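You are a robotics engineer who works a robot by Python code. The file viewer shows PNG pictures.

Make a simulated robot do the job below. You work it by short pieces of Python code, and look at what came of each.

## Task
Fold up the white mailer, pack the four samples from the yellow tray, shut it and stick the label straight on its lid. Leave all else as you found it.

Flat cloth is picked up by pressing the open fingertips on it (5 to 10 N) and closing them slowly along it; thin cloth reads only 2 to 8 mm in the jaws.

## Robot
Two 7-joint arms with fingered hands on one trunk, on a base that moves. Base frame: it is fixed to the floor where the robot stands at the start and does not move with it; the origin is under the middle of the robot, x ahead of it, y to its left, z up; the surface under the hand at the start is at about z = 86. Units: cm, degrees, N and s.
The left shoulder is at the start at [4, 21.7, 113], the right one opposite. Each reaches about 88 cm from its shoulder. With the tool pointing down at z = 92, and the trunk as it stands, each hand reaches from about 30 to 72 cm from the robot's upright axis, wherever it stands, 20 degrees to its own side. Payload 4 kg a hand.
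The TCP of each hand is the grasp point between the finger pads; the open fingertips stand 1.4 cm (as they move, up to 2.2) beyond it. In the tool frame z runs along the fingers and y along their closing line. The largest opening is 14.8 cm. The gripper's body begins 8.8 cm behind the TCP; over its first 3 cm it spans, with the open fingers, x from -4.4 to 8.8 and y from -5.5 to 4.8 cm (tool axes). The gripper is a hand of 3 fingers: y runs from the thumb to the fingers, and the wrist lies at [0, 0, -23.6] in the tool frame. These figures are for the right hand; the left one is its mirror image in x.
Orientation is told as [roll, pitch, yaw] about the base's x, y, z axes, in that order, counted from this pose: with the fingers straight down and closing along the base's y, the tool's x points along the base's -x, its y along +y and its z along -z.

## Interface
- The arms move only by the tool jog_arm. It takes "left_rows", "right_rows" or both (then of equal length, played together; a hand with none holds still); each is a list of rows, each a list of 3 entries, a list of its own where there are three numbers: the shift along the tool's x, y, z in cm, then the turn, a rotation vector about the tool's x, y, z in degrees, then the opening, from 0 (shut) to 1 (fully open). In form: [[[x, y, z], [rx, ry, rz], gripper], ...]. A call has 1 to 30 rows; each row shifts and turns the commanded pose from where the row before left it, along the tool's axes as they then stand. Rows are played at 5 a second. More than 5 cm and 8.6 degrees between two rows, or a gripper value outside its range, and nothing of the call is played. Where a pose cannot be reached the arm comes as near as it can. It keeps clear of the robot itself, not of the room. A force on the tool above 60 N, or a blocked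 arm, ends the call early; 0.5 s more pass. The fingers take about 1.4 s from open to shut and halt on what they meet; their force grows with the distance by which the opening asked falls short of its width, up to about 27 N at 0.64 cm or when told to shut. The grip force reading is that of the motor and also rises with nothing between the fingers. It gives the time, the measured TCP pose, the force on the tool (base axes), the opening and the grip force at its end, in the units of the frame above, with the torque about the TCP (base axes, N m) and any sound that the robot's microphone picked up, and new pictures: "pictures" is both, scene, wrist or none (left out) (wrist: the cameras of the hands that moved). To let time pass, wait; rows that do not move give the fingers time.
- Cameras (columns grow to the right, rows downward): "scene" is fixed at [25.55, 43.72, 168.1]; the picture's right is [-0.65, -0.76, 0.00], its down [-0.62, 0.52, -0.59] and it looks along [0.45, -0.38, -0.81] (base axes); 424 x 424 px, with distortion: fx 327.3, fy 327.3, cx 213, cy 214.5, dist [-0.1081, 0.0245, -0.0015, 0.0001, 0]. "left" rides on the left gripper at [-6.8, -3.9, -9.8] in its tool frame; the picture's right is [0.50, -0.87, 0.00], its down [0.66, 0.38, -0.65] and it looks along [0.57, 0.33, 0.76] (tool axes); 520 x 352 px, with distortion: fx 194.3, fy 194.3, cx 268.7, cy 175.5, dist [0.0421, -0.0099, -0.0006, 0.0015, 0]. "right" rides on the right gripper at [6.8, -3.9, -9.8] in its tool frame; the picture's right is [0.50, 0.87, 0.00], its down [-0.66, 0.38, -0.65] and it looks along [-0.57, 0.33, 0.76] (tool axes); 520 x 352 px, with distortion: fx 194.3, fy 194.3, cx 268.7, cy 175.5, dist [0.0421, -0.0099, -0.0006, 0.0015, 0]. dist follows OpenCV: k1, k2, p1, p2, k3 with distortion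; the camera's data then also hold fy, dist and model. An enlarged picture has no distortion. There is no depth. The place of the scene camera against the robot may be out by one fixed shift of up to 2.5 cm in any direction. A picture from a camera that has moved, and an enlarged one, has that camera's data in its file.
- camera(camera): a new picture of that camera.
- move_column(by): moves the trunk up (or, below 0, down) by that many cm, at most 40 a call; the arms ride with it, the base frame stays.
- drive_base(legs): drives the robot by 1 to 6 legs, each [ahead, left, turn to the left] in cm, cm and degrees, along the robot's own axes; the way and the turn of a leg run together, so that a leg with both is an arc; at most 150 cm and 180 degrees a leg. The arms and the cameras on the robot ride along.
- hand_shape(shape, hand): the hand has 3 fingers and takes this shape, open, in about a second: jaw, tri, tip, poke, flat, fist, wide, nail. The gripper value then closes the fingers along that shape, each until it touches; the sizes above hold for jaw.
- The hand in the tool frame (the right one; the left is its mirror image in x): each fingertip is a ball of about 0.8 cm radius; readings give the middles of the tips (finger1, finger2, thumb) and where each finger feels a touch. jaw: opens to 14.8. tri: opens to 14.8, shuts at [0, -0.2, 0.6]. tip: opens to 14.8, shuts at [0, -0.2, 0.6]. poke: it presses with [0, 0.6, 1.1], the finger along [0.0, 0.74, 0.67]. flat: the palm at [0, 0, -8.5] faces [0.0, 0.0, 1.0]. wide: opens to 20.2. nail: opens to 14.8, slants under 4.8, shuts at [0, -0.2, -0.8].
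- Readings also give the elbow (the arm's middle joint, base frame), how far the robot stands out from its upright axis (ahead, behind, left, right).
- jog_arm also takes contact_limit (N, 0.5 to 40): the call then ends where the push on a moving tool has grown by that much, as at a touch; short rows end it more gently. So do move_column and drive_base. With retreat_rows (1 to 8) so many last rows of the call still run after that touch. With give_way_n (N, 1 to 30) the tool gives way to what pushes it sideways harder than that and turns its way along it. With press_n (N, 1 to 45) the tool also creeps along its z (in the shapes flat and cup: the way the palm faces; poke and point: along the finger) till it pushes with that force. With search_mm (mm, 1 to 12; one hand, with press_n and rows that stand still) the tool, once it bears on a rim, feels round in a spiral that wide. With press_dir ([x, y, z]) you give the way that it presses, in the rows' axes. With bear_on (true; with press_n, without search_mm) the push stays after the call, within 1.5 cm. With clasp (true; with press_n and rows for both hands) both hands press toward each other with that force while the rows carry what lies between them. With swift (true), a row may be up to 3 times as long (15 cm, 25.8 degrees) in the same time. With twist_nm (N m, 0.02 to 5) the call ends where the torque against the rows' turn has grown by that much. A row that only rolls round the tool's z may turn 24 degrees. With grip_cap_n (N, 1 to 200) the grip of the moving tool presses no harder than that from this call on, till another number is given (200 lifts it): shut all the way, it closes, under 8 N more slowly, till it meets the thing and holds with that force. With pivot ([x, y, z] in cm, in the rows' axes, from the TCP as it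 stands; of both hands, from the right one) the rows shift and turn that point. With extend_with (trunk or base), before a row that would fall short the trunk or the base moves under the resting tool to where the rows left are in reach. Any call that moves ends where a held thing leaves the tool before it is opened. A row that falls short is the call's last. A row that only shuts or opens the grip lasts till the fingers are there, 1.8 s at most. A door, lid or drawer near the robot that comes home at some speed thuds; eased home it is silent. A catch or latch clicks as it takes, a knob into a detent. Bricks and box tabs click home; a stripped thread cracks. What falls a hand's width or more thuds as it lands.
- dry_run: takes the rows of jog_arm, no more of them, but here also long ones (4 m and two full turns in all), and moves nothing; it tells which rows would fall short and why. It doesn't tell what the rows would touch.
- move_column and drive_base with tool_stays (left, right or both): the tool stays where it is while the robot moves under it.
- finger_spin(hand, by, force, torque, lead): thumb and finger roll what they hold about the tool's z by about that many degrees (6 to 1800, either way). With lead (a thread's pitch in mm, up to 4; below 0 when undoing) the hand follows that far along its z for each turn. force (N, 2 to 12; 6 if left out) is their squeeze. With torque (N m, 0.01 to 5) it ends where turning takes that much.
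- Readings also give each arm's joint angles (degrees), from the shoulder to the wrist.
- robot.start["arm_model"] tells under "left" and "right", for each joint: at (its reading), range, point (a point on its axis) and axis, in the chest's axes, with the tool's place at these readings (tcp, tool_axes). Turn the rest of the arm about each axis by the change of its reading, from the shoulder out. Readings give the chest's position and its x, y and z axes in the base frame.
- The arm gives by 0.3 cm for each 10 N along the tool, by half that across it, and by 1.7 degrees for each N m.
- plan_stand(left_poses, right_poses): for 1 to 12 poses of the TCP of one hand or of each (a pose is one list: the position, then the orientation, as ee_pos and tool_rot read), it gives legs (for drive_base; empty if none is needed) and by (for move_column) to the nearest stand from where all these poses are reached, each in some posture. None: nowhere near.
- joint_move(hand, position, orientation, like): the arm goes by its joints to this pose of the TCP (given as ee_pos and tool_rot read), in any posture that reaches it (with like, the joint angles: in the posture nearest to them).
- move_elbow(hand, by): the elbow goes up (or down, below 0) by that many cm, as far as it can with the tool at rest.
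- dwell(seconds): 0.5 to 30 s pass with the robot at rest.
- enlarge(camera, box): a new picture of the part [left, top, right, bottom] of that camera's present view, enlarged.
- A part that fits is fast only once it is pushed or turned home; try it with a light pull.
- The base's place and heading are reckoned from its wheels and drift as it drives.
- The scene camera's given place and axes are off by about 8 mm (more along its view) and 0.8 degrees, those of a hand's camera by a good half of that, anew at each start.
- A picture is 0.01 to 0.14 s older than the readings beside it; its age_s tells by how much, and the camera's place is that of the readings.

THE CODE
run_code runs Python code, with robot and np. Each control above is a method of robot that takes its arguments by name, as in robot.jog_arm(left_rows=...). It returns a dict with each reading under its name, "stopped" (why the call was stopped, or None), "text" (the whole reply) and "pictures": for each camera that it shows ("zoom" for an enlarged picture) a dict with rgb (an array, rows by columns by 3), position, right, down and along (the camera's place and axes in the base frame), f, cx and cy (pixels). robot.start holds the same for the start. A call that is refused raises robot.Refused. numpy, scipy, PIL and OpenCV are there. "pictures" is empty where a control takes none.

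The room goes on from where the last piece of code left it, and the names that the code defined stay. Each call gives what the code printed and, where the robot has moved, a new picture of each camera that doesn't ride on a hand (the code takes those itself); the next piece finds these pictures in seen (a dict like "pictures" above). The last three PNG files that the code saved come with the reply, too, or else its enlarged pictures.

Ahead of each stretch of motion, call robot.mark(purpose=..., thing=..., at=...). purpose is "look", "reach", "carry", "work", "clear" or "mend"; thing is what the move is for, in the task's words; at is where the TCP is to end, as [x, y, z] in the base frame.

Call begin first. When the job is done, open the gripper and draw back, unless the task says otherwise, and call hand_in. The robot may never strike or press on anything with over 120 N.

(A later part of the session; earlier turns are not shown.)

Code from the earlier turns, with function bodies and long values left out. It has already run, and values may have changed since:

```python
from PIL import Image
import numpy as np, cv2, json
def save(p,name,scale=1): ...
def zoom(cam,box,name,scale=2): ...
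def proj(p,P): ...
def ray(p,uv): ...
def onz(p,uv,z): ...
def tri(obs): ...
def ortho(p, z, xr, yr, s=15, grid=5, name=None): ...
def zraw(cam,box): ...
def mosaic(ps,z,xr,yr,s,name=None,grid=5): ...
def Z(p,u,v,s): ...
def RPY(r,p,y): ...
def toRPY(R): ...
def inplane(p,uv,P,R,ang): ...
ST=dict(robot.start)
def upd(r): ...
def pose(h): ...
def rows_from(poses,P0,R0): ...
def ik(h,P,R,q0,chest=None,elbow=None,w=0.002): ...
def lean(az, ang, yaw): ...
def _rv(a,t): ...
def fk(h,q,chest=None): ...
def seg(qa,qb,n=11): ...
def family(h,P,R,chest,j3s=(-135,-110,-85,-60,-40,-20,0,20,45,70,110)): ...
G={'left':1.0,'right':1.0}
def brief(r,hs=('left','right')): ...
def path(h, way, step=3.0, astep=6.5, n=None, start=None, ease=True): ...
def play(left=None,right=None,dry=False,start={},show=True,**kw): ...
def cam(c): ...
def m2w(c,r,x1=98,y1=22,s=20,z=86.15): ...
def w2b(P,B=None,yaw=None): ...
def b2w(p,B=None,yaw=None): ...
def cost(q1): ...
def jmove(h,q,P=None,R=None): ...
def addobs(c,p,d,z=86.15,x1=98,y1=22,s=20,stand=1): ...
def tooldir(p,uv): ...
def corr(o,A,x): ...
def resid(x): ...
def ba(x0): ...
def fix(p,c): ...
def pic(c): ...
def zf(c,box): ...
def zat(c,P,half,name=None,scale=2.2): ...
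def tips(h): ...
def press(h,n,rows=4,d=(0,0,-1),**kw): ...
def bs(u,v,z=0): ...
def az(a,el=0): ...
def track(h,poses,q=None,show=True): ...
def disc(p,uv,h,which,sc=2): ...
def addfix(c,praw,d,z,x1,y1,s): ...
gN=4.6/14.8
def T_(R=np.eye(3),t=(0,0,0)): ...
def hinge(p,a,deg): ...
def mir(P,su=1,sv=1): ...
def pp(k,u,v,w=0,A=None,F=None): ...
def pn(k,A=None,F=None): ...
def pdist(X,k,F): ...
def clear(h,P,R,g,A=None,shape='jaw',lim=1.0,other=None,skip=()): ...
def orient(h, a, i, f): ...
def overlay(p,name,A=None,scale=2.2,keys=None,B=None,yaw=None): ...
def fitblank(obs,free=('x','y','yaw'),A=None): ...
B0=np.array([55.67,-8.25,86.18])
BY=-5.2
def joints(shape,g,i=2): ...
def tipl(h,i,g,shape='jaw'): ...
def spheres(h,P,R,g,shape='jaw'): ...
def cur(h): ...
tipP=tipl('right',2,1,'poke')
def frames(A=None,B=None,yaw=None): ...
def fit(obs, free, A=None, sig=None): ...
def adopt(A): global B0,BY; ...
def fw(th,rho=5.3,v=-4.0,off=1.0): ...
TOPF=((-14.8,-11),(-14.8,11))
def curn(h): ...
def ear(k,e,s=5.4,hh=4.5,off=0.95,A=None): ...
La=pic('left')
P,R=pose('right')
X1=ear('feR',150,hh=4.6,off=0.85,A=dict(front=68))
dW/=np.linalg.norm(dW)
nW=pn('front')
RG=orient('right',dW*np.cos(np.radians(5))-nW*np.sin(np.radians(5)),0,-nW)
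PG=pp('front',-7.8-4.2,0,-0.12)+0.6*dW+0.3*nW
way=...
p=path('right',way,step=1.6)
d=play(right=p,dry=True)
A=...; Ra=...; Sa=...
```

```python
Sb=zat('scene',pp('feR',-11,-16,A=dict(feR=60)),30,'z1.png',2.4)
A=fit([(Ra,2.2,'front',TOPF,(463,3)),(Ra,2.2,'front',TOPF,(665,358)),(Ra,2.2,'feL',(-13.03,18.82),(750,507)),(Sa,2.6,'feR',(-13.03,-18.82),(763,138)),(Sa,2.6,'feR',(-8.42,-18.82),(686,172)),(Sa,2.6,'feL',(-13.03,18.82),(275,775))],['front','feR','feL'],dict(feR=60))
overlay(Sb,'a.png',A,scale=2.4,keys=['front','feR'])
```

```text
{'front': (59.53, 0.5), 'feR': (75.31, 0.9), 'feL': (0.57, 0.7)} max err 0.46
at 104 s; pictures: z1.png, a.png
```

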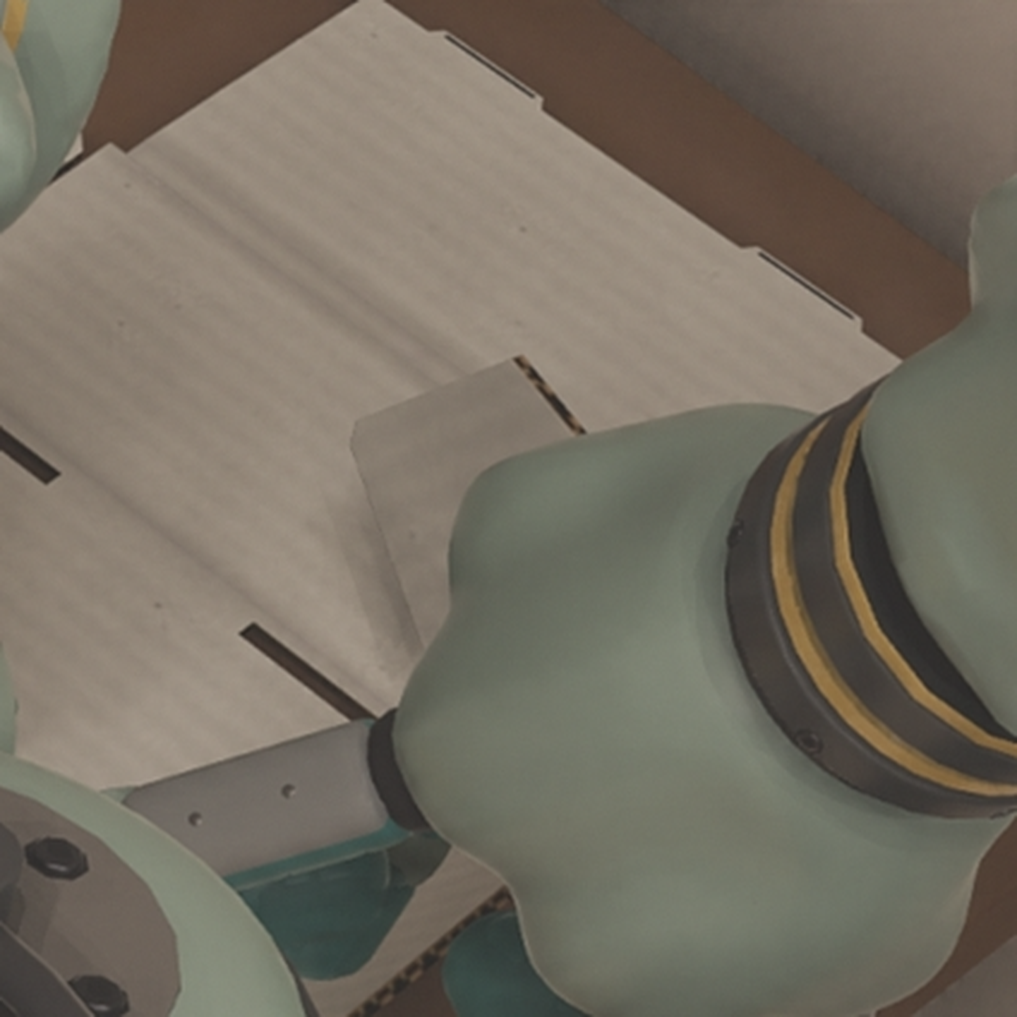

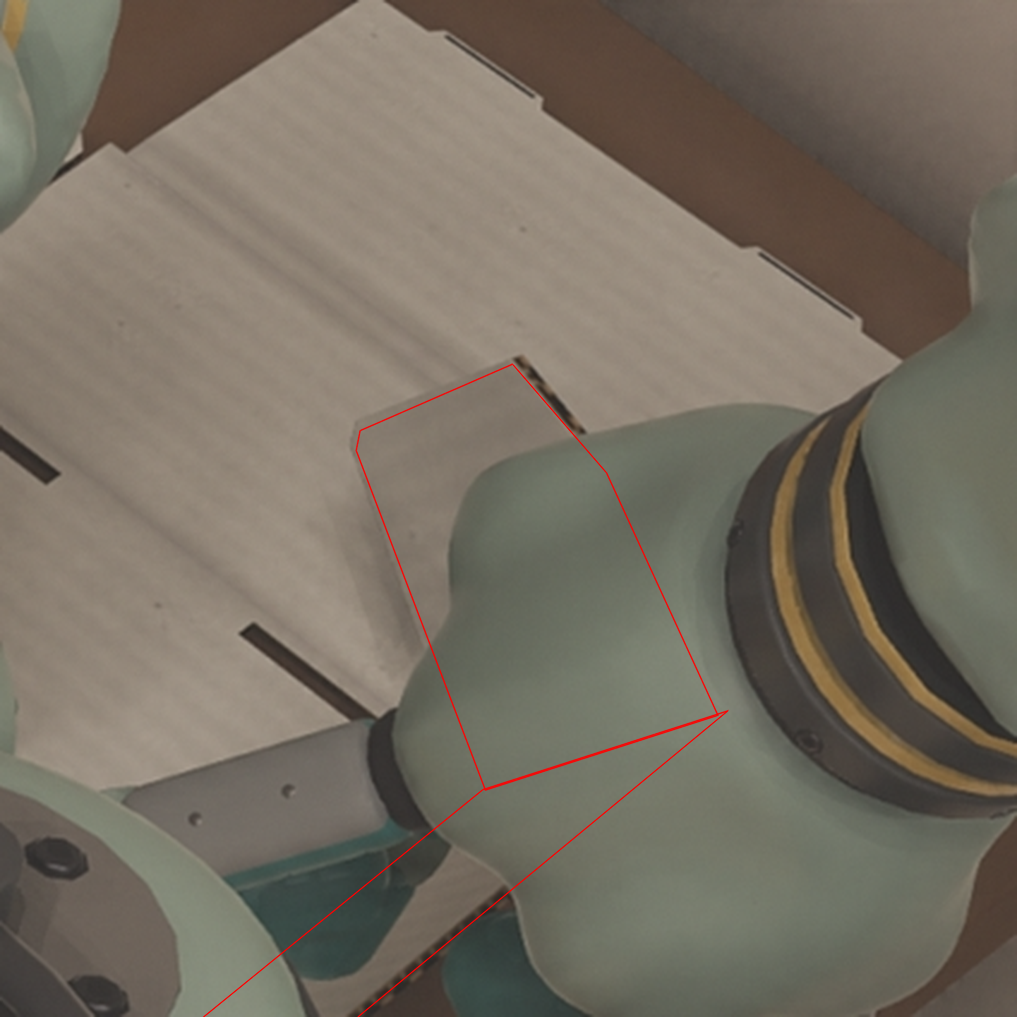

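```python
a0=zf('right',[180,20,340,128]); r=upd(robot.dwell(seconds=6)); a1=zf('right',[180,20,340,128])
Image.fromarray(np.vstack([a0['rgb'],a1['rgb']])).resize((1040,1408)).save('a.png')
g0,g1=[cv2.cvtColor(a['rgb'],cv2.COLOR_RGB2GRAY).astype(np.float32) for a in(a0,a1)]
for row in (40,120,200):
    print([int(np.argmin(cv2.GaussianBlur(np.gradient(g,axis=1),(0,0),2)[row])) for g in(g0,g1)])
```

```text
[151, 150]
[198, 197]
[244, 243]
at 110 s; pictures: scene, a.png
```

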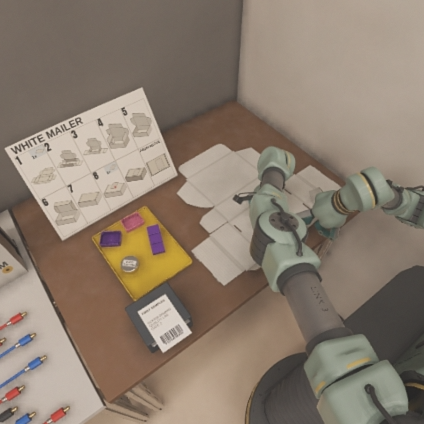

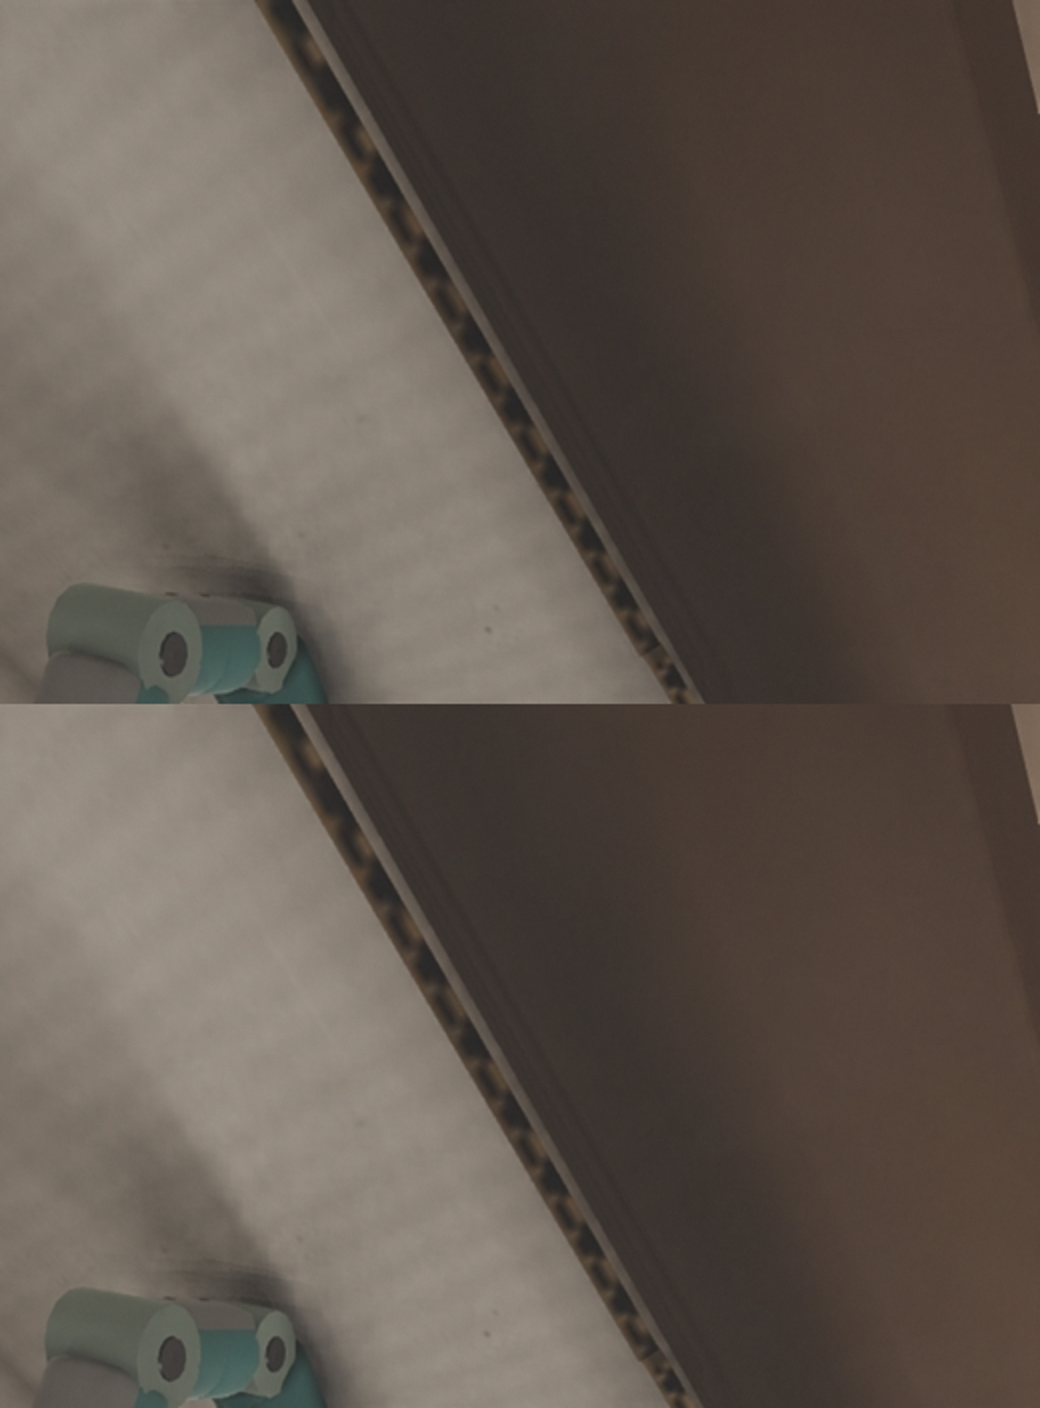

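```python
adopt({'front':59.5,'feR':75})
def pinchF(lean_,A=None,B=None,yaw=None,v=0,rho=4.2,laz=180):
    F=frames(A,B,yaw); n=pn('front',F=F); y=(BY if yaw is None else yaw)
    a=az(laz+y,90-lean_); R=orient('right',a,0,-n)
    return pp('front',-7.8-rho,v,-0.12,F=F)+0.6*a+0.3*n,R
PG,RG=pinchF(33)
print(PG)
for B,le,laz in (([51.5,-3.5,86.18],35,180),([51.5,-3.5,86.18],55,180),([51.5,-3.5,86.18],55,200),([54,-3.5,86.18],55,190),([51.5,-3.5,94],30,180)):
    P_,R_=pinchF(le,B=np.array(B),yaw=-2,laz=laz); p=path('right',[(PG,RG,0),(P_,R_,0)]); print(B,le,laz,P_,P_-23.6*R_[:,2]); play(right=p,dry=True); o=track('right',p,show=False); print(o[-1],fk('right',o[-1][0])[2][3])
```

```text
B0 [57.23 -8.24 86.18] yaw 0.2
[47.23 -8.27 90.36]
[51.5, -3.5, 86.18] 35 180 [41.49 -3.15 90.34] [ 27.96  -2.68 109.68]
every row is in reach
right fingertips at the last pose, as now bent (base frame): [[37.9, -3.1, 91.8], [40.3, -1.5, 93.5], [41.7, -3.2, 89.9]]
(array([ 25.33,  18.16, -54.16, 136.67, 119.76, 153.06,  50.63]), 0.0023595056608947907) [ 19.76 -23.98  93.55]
[51.5, -3.5, 86.18] 55 180 [41.34 -3.15 90.2 ] [ 22.02  -2.47 103.73]
every row is in reach
right fingertips at the last pose, as now bent (base frame): [[37.5, -3.1, 90.4], [39.2, -1.4, 92.9], [41.7, -3.2, 89.9]]
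(array([  2.08,  14.31, -47.29, 137.75, 119.39, 106.65,  65.4 ]), 0.0010186182634649664) [  6.63 -20.51  88.97]
[51.5, -3.5, 86.18] 55 200 [41.37 -3.31 90.2 ] [ 22.98  -9.29 103.73]
every row is in reach
right fingertips at the last pose, as now bent (base frame): [[37.5, -3.9, 90.5], [39.1, -2.7, 93.2], [41.7, -3.2, 89.9]]
(array([ -6.83,  12.13, -24.83, 140.1 , 156.67,  87.97,  60.23]), 0.0014168511176070229) [  1.78 -19.58  88.76]
[54, -3.5, 86.18] 55 190 [43.85 -3.23 90.2 ] [ 24.7   -5.92 103.73]
every row is in reach
right fingertips at the last pose, as now bent (base frame): [[39.9, -3.5, 90.5], [41.6, -2.0, 93.1], [44.2, -3.2, 89.9]]
(array([ -0.23,  12.66, -34.5 , 136.31, 140.5 ,  93.68,  64.86]), 0.001198748657524686) [  5.68 -19.87  88.79]
[51.5, -3.5, 94] 30 180 [41.53 -3.15 98.19] [ 29.74  -2.74 118.63]
every row is in reach
right fingertips at the last pose, as now bent (base frame): [[38.1, -3.1, 100.0], [40.7, -1.5, 101.5], [41.7, -3.2, 97.7]]
(array([ 59.24,  23.95, -71.7 , 140.34, 147.33, 164.  ,  75.86]), 0.0034399396540747466) [ 32.75 -28.43 108.03]
at 110 s; pictures: scene
```

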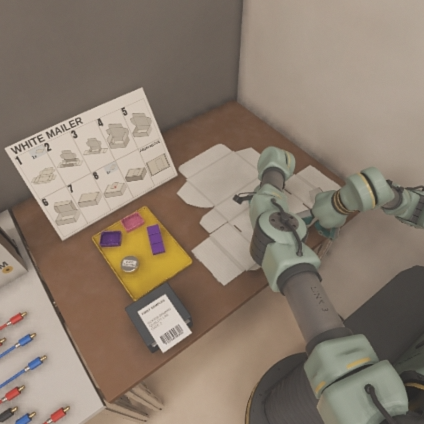

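```python
robot.mark(purpose='reach',thing='white mailer (front wall)',at=PG.round(1).tolist())
r=upd(robot.hand_shape(shape='jaw',hand='right')); G['right']=1.0
a=-RG[:,2]
p=path('right',[(PG+4.0*a,RG,0.45),(PG,RG,0.2)],step=1.2)
for q in p: 
    c=clear('right',*q,other=curn('left'),lim=0.4)
    if c: print(c)
p+=[(PG,RG,0.0)]*3
r=play(right=p,grip_cap_n=14); print(ST['right_fingertips'])
overlay(pic('right'),'b.png',keys=['front','base'])
```

```text
{'tip1-front': 0.3, 'tip2-front': 0.3}
{'tip1-front': 0.4, 'tip2-front': 0.4}
t 114.9 stopped: None
  right [47.09, -8.39, 90.18] [-17.7, -28.2, 34.7] F [0.9, -3.4, -0.6] gap 0.47 grip 13.9 q [23.8, 19.9, -37.3, 129.9, 140.6, 137.7, 48.0] elbow [19.49, -25.35, 93.62]
  > left_mean force: [2.78, 1.39, 25.68]
  > left_still pressing with: 25
  > left_touch: [[-1.99, 1.22, -0.51], [2.01, 1.3, -0.54], [-0.01, -2.7, -0.43]]
  > right_mean force: [0.3, -1.67, 0.53]
  > right_touch: [[0.21, 0.18, 0.66], [-0.21, 0.25, 0.19], [0.44, -0.45, 0.62]]
  > right joints allow a turn about the tool's z of: [70.0, -260.0]
  > stops so far: 1
[[0.73, 0.47, 0.72], [-0.74, 0.26, 0.0], [0.01, -0.77, 0.55]]
at 115 s; pictures: scene, b.png
```

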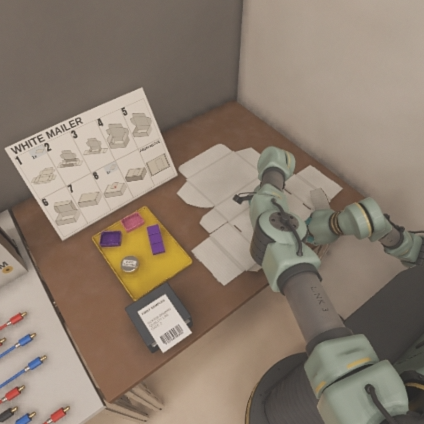

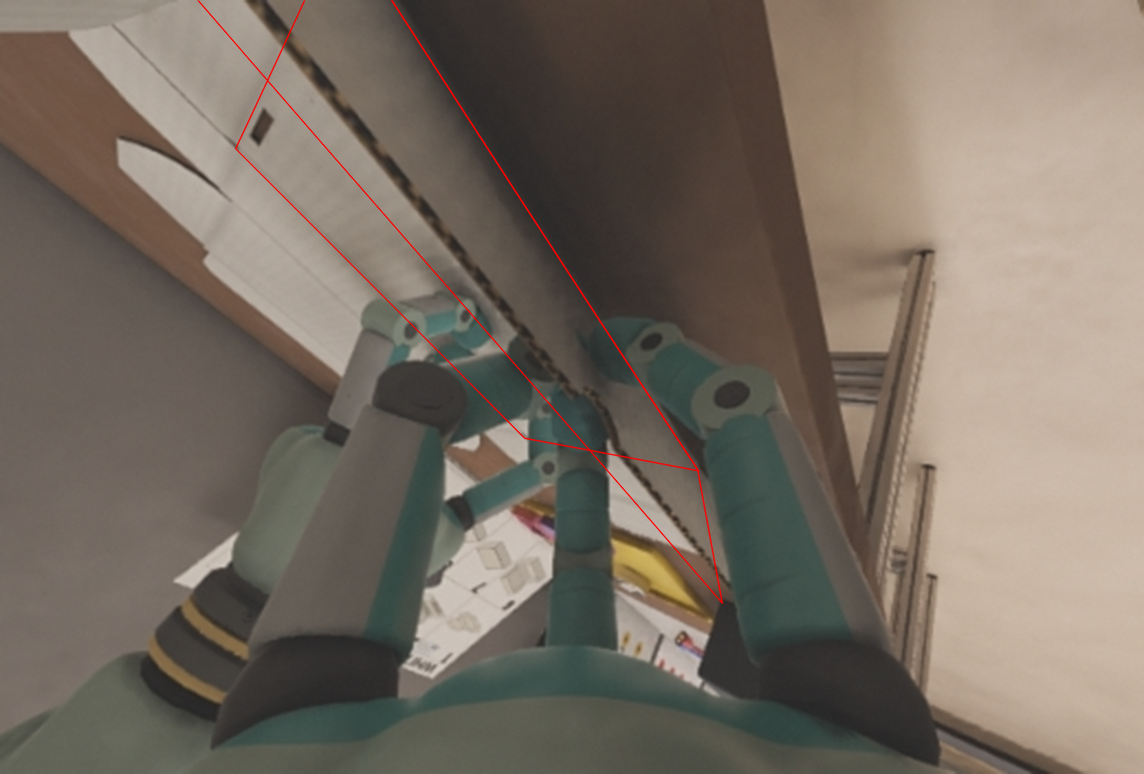

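```python
def hookL(X,le,laz,nrm,g=0.4):
    R=orient('left',az(laz,90-le),0,-np.array(nrm)); return X-R@tipl('left',0,g),R,g
Bn=np.array([51.4,-3.6,86.18]); Yn=-2.0
P,R=pose('left')
robot.mark(purpose='clear',thing='white mailer',at=(P+[0,2,4]).round(1).tolist())
r=play(left=path('left',[(P+[-0.3,0.8,2.0],R,gN),(P+[0,3,4.5],R,gN)],step=1.5))
robot.mark(purpose='carry',thing='white mailer',at=(pose('right')[0]+[0,0,6]).round(1).tolist())
r=upd(robot.move_column(by=6)); brief(r); print(ST['right_fingertips'],ST['chest position'])
Sa=zf('scene',[170,125,370,325]); overlay(Sa,'a.png',dict(dz=4.9,tilt=-7.8,front=58),scale=2.6)
```

```text
t 116.7 stopped: None
  left [58.92, -2.85, 89.16] [-0.2, -0.3, 90.5] F [-0.8, -0.3, 0.1] gap 4.73 grip 0.0 q [82.9, -5.7, -103.1, 51.1, -115.0, 90.3, 36.8] elbow [43.32, 19.91, 119.66]
  > right_touch: [[0.27, 0.23, 0.7], [-0.21, 0.25, 0.22], [0.32, -0.49, 0.46]]
  > left joints allow a turn about the tool's z of: [210.0, -140.0]
  > stops so far: 1
t 118.1 stopped: None
  left [58.87, -2.88, 95.04] [-0.1, -0.3, 90.5] F [0.5, -0.1, -0.2] gap 4.73 grip 0.2 q [82.6, -5.8, -102.7, 50.9, -115.5, 90.6, 36.6] elbow [43.28, 19.9, 125.67]
  right [47.21, -8.42, 96.24] [-17.7, -28.1, 34.5] F [-0.1, 0.0, 0.3] gap 0.49 grip 13.9 q [23.8, 20.1, -37.6, 130.4, 140.3, 138.3, 48.0] elbow [19.3, -25.45, 99.74]
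  > right_touch: [[0.32, 0.26, 0.77], [-0.29, 0.3, 0.01], [0.3, -0.38, 0.49]]
  > stops so far: 1
[[0.68, 0.55, 0.67], [-0.74, 0.26, 0.0], [-0.05, -0.67, 0.49]] [2.8, 8.48, 130.76]
at 118 s; pictures: scene, a.png
```

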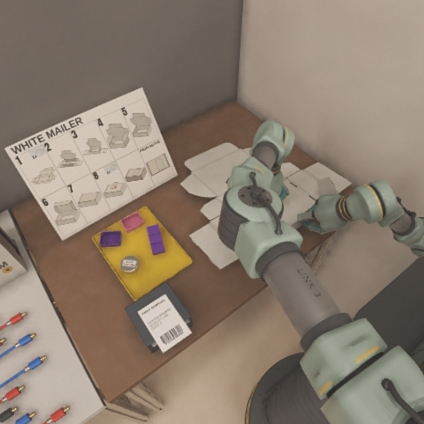

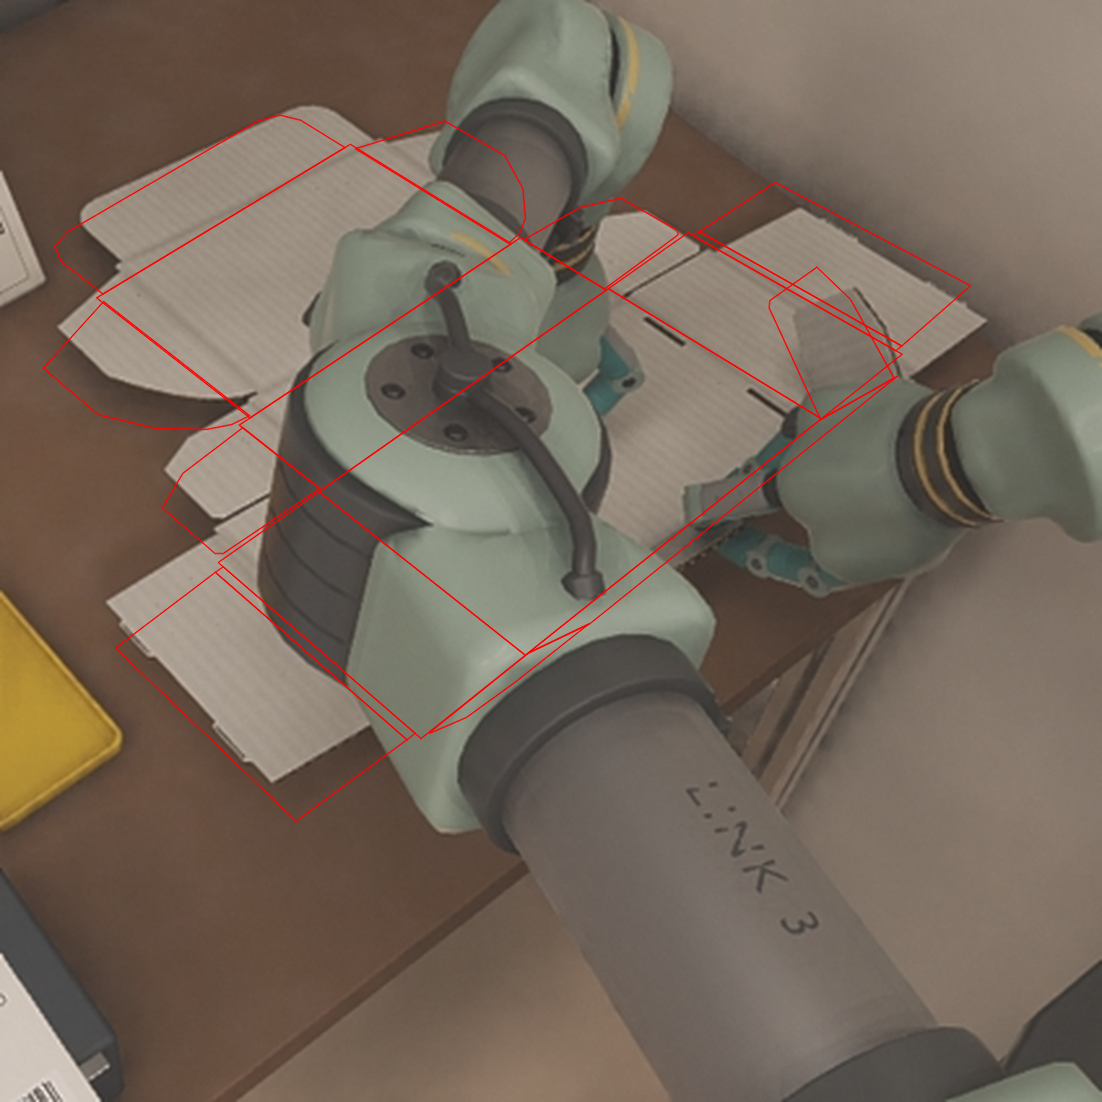

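```python
Ra=pic('right'); save(Ra,'b.png',2.2)
obs=[(Sa,2.6,'base',(4.06,-11.25),(665,331)),(Sa,2.6,'iR',(7.1,-26.65),(801,207)),(Sa,2.6,'iR',(-7.1,-26.65),(988,321)),
(Sa,2.6,'iL',(7.1,26.65),(106,602)),(Sa,2.6,'iL',(-7.1,26.65),(273,782)),(Sa,2.6,'beL',(13.03,18.82),(164,470)),(Sa,2.6,'beR',(13.03,-18.82),(645,211)),(Sa,2.6,'dL',(27.02,16.95),(57,329)),
(Sa,2.6,'lid',(29.8,10.85),(116,268)),(Sa,2.6,'base',(7.8,-11.65),(624,296))]
A=fit(obs,['dx','dy','dz','dyaw','tilt','roll'],dict(dz=5,tilt=-8))
F=frames(A); print(pp('dL',21,16.7,F=F),pp('tuck',36.4,8,F=F),pp('tuck',36.4,-8,F=F),pp('base',-7.8,0,F=F),pp('dR',27,-17,F=F))
```

```text
{'dx': (-0.18, 0.1), 'dy': (-0.24, 0.1), 'dz': (5.17, 0.2), 'dyaw': (-3.43, 0.1), 'tilt': (-7.58, 0.2), 'roll': (3.13, 0.2)} max err 0.07
[78.68  6.81 89.5 ] [93.21 -2.63 87.03] [ 92.19 -18.41  86.17] [49.41 -8.04 92.37] [ 82.41 -26.75  86.91]
at 118 s; pictures: b.png
```

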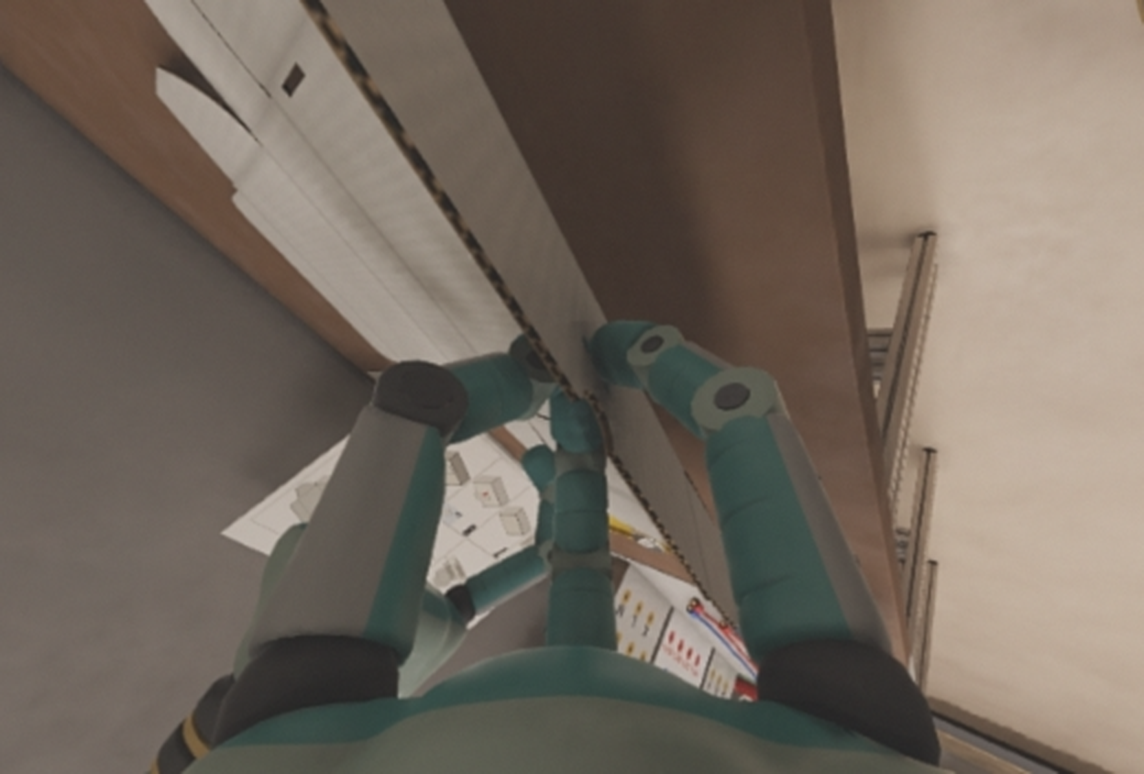

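```python
A1=dict(A); P,R=pose('right'); dR=np.array([-5.6,4.6,0]); Rn=_rv([0,0,1],np.radians(1.5))@R
A2=dict(A1,dx=A1['dx']-5.6,dy=A1['dy']+4.8,dyaw=A1['dyaw']+1.5)
E=pp('dL',20.6,16.55,A=A2); print(E)
Xs=np.array([*(E+az(115)*3.0)[:2],87.5])
robot.mark(purpose='reach',thing='white mailer (lid and back wall)',at=hookL(Xs,50,120,[0,0,1])[0].round(1).tolist())
print(clear('left',*pose('left'),1.0,A1,'jaw',other=curn('right'),lim=2))
r=upd(robot.hand_shape(shape='jaw',hand='left')); G['left']=1.0
Pl_,Rl_=pose('left')
way=[(Pl_+[2,7,2.5],hookL(Xs,18,120,[0,0,1])[1],0.6),hookL(Xs+[-1,1.5,3.5],45,120,[0,0,1]),hookL(Xs,50,120,[0,0,1])]
pl=path('left',way,n=20); pr=path('right',[(P+dR,Rn,0)],n=14); pr+=[pr[-1]]*6
for i in range(0,20,2):
    t=np.linalg.norm(pr[i][0]-P)/np.linalg.norm(dR); At={k:A1[k]+(A2[k]-A1[k])*t for k in A1}
    print(i,clear('left',*pl[i],At,other=spheres('right',*pr[i]),lim=1.5))
track('left',pl); track('right',pr); d=play(left=pl,right=pr,dry=True)
X,rad,nm=spheres('left',*pl[-1]); m=X[:,1]+rad>19.3; print('lowest over tray',(X[m,2]-rad[m]).min())
```

```text
[72.27 12.04 89.55]
{'tip0-base': 1.4, 'tip1-base': 2.0, 'tip0-sL': 1.2}
0 {'tip0-sL': 1.5}
2 {}
4 {}
6 {}
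8 {}
10 {}
12 {}
14 {}
16 {}
18 {}
    [  83.   -3. -102.   53. -116.   89.   37.] 0.0 [ 44.  21. 126.]
    [  82.   10.  -97.   72. -119.   81.   46.] 0.0 [ 45.  30. 126.]
    [  76.   27.  -90.   81. -119.   64.   43.] 0.0 [ 42.  40. 123.]
    [  65.   31.  -77.   66. -102.   49.   17.] 0.0 [ 40.  43. 118.]
    [ 57.  26. -69.  55. -91.  43.  -2.] 0.0 [ 39.  40. 113.]
    [ 24.  20. -38. 129. 140. 138.  48.] 0.0 [ 19. -25. 100.]
    [ 24.  20. -41. 132. 137. 141.  49.] 0.0 [ 19. -25. 100.]
    [ 25.  20. -48. 135. 131. 147.  50.] 0.0 [ 20. -25. 100.]
    [ 25.  20. -51. 137. 128. 150.  50.] 0.0 [ 20. -25. 100.]
    [ 25.  20. -51. 137. 128. 150.  50.] 0.0 [ 20. -25. 100.]
every row is in reach
left fingertips at the last pose, as now bent (base frame): [[69.5, 17.1, 84.1], [67.3, 6.9, 93.4], [79.5, 13.9, 93.4]]
right fingertips at the last pose, as now bent (base frame): [[41.1, -3.6, 95.2], [41.8, -3.3, 96.6], [42.0, -4.4, 96.1]]
lowest over tray 88.01769199930403
at 119 s; pictures: scene
```

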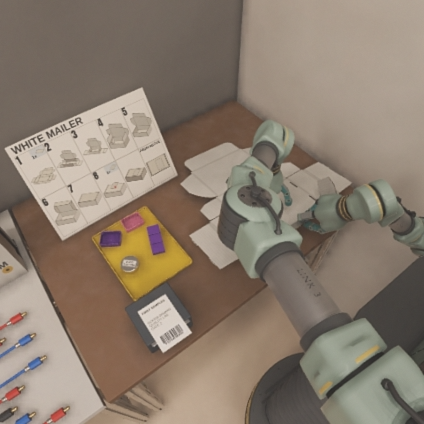

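```python
robot.mark(purpose='carry',thing='white mailer',at=(P+dR).round(1).tolist())
r=play(left=pl,right=pr); print(tips('left'),ST['left_fingertips'])
Sa=zf('scene',[170,125,370,325]); overlay(Sa,'a.png',A2,scale=2.6); La=pic('left'); overlay(La,'b.png',A2)
```

```text
t 124.4 stopped: None
  left [71.76, 13.07, 90.69] [-30.8, 41.7, 78.0] F [0.3, 0.6, 0.2] gap 5.94 grip 0.0 q [57.1, 27.4, -70.1, 57.5, -91.4, 41.8, 1.1] elbow [38.5, 41.41, 113.42]
  right [41.42, -3.83, 96.42] [-18.0, -27.8, 36.1] F [-0.8, 0.0, -1.1] gap 0.52 grip 14.1 q [25.9, 20.4, -52.6, 138.6, 125.3, 153.0, 49.1] elbow [20.12, -25.29, 100.23]
  > right_touch: [[0.28, 0.29, 0.71], [-0.31, 0.41, 0.24], [0.19, -0.25, 0.4]]
  > left joints allow a turn about the tool's z of: [170.0, -170.0]
  > right joints allow a turn about the tool's z of: [80.0, -280.0]
  > stops so far: 1
[[70.79 14.83 87.41]
 [69.73  9.97 91.79]
 [75.52 13.27 91.72]] [[-3.32, 1.87, 0.56], [3.31, 1.91, 0.58], [-0.04, -3.85, 0.64]]
at 124 s; pictures: scene, a.png, b.png
```

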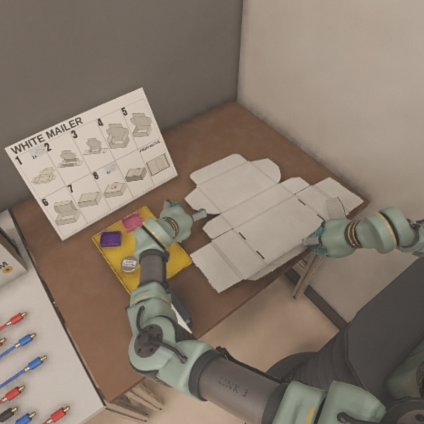

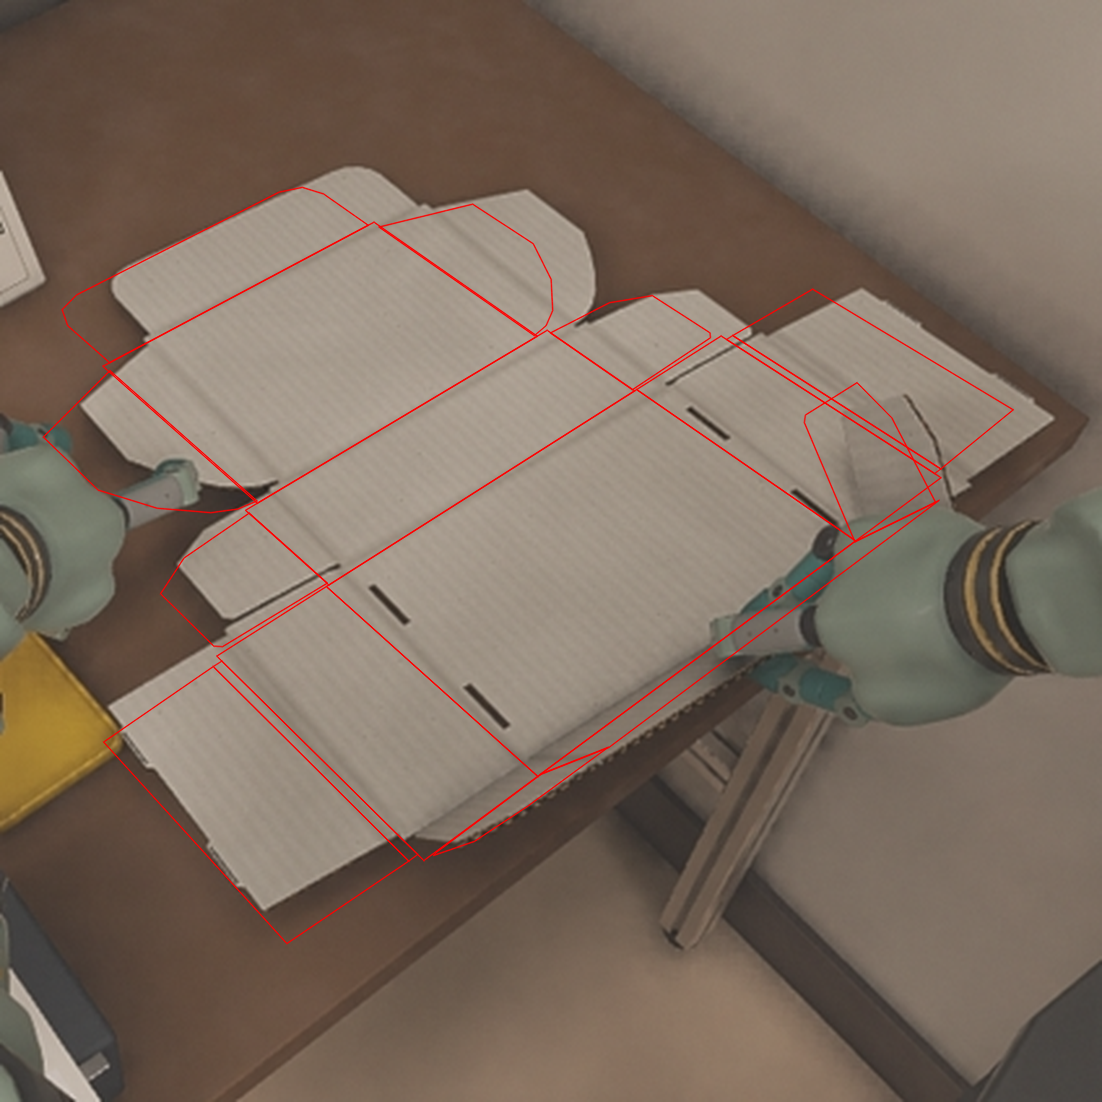

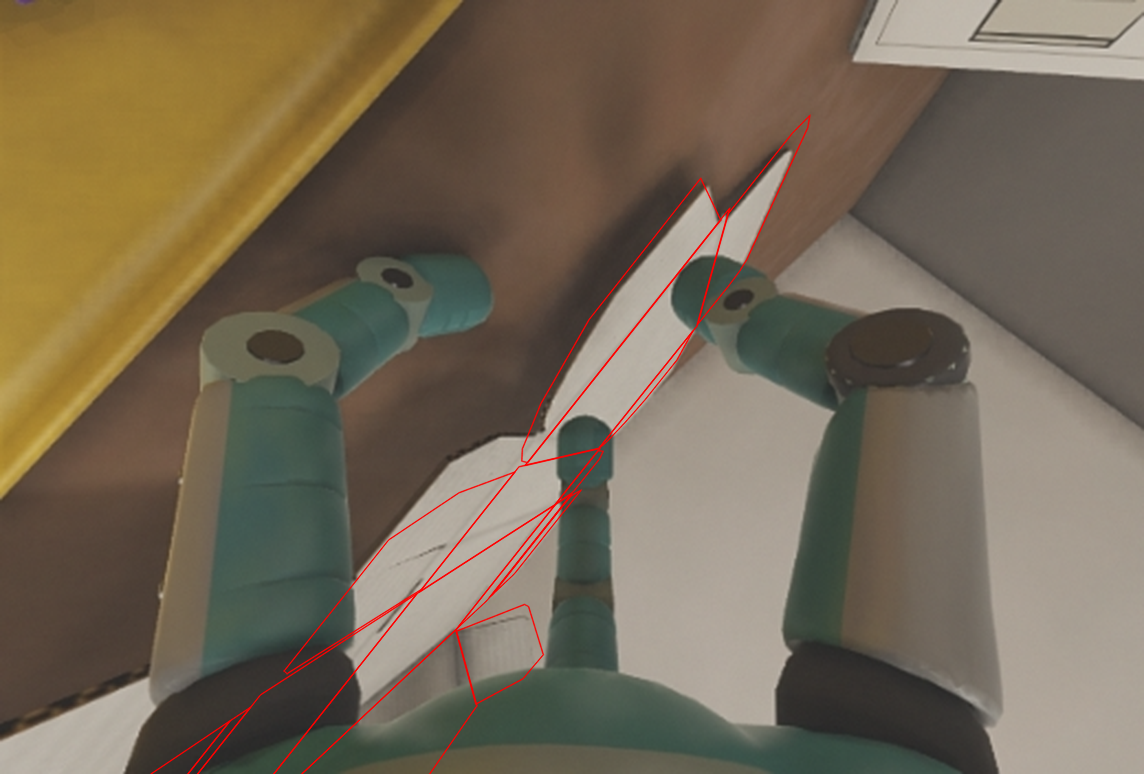

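```python
s=2.6
obs=[(Sa,s,'base',(4.06,-11.25),(708,423)),(Sa,s,'base',(4.06,11.25),(390,604)),(Sa,s,'base',(-4.06,11.25),(487,706)),
(Sa,s,'iR',(7.1,-26.65),(862,288)),(Sa,s,'iR',(-7.1,-26.65),(1055,419)),(Sa,s,'iL',(7.1,26.65),(108,707)),(Sa,s,'iL',(-7.1,26.65),(264,910)),
(Sa,s,'beL',(13.03,18.82),(177,566)),(Sa,s,'beR',(13.03,-18.82),(697,290)),(Sa,s,'dL',(27.02,16.95),(79,403)),(Sa,s,'dR',(27.02,-16.95),(527,190)),
(Sa,s,'lid',(29.8,10.85),(143,339)),(Sa,s,'lid',(29.8,-10.85),(426,205))]
A3=fit(obs,['dx','dy','dz','dyaw','tilt','roll'],dict(dx=-5.7,dy=3.5,dz=5,dyaw=-6,tilt=-7.6,roll=3,front=53))
print(B0+[A3['dx'],A3['dy'],A3['dz']],BY+A3['dyaw'])
print('tuck tip z',pp('tuck',36.4,8.2,-0.25,A3),pp('tuck',36.4,-8.2,-0.25,A3))
overlay(Sa,'o1.png',A3,2.6)
L=pic('left'); overlay(L,'o2.png',A3,2.2)
Rr=pic('right'); overlay(Rr,'o3.png',A3,2.2)
```

```text
{'dx': (-5.88, 0.1), 'dy': (3.57, 0.1), 'dz': (5.05, 0.2), 'dyaw': (-6.92, 0.1), 'tilt': (-7.83, 0.2), 'roll': (0.84, 0.2)} max err 0.13
[51.35 -4.67 91.23] -6.76
tuck tip z [87.73 -0.81 86.19] [ 85.78 -16.92  85.96]
at 124 s; pictures: o1.png, o2.png, o3.png
```

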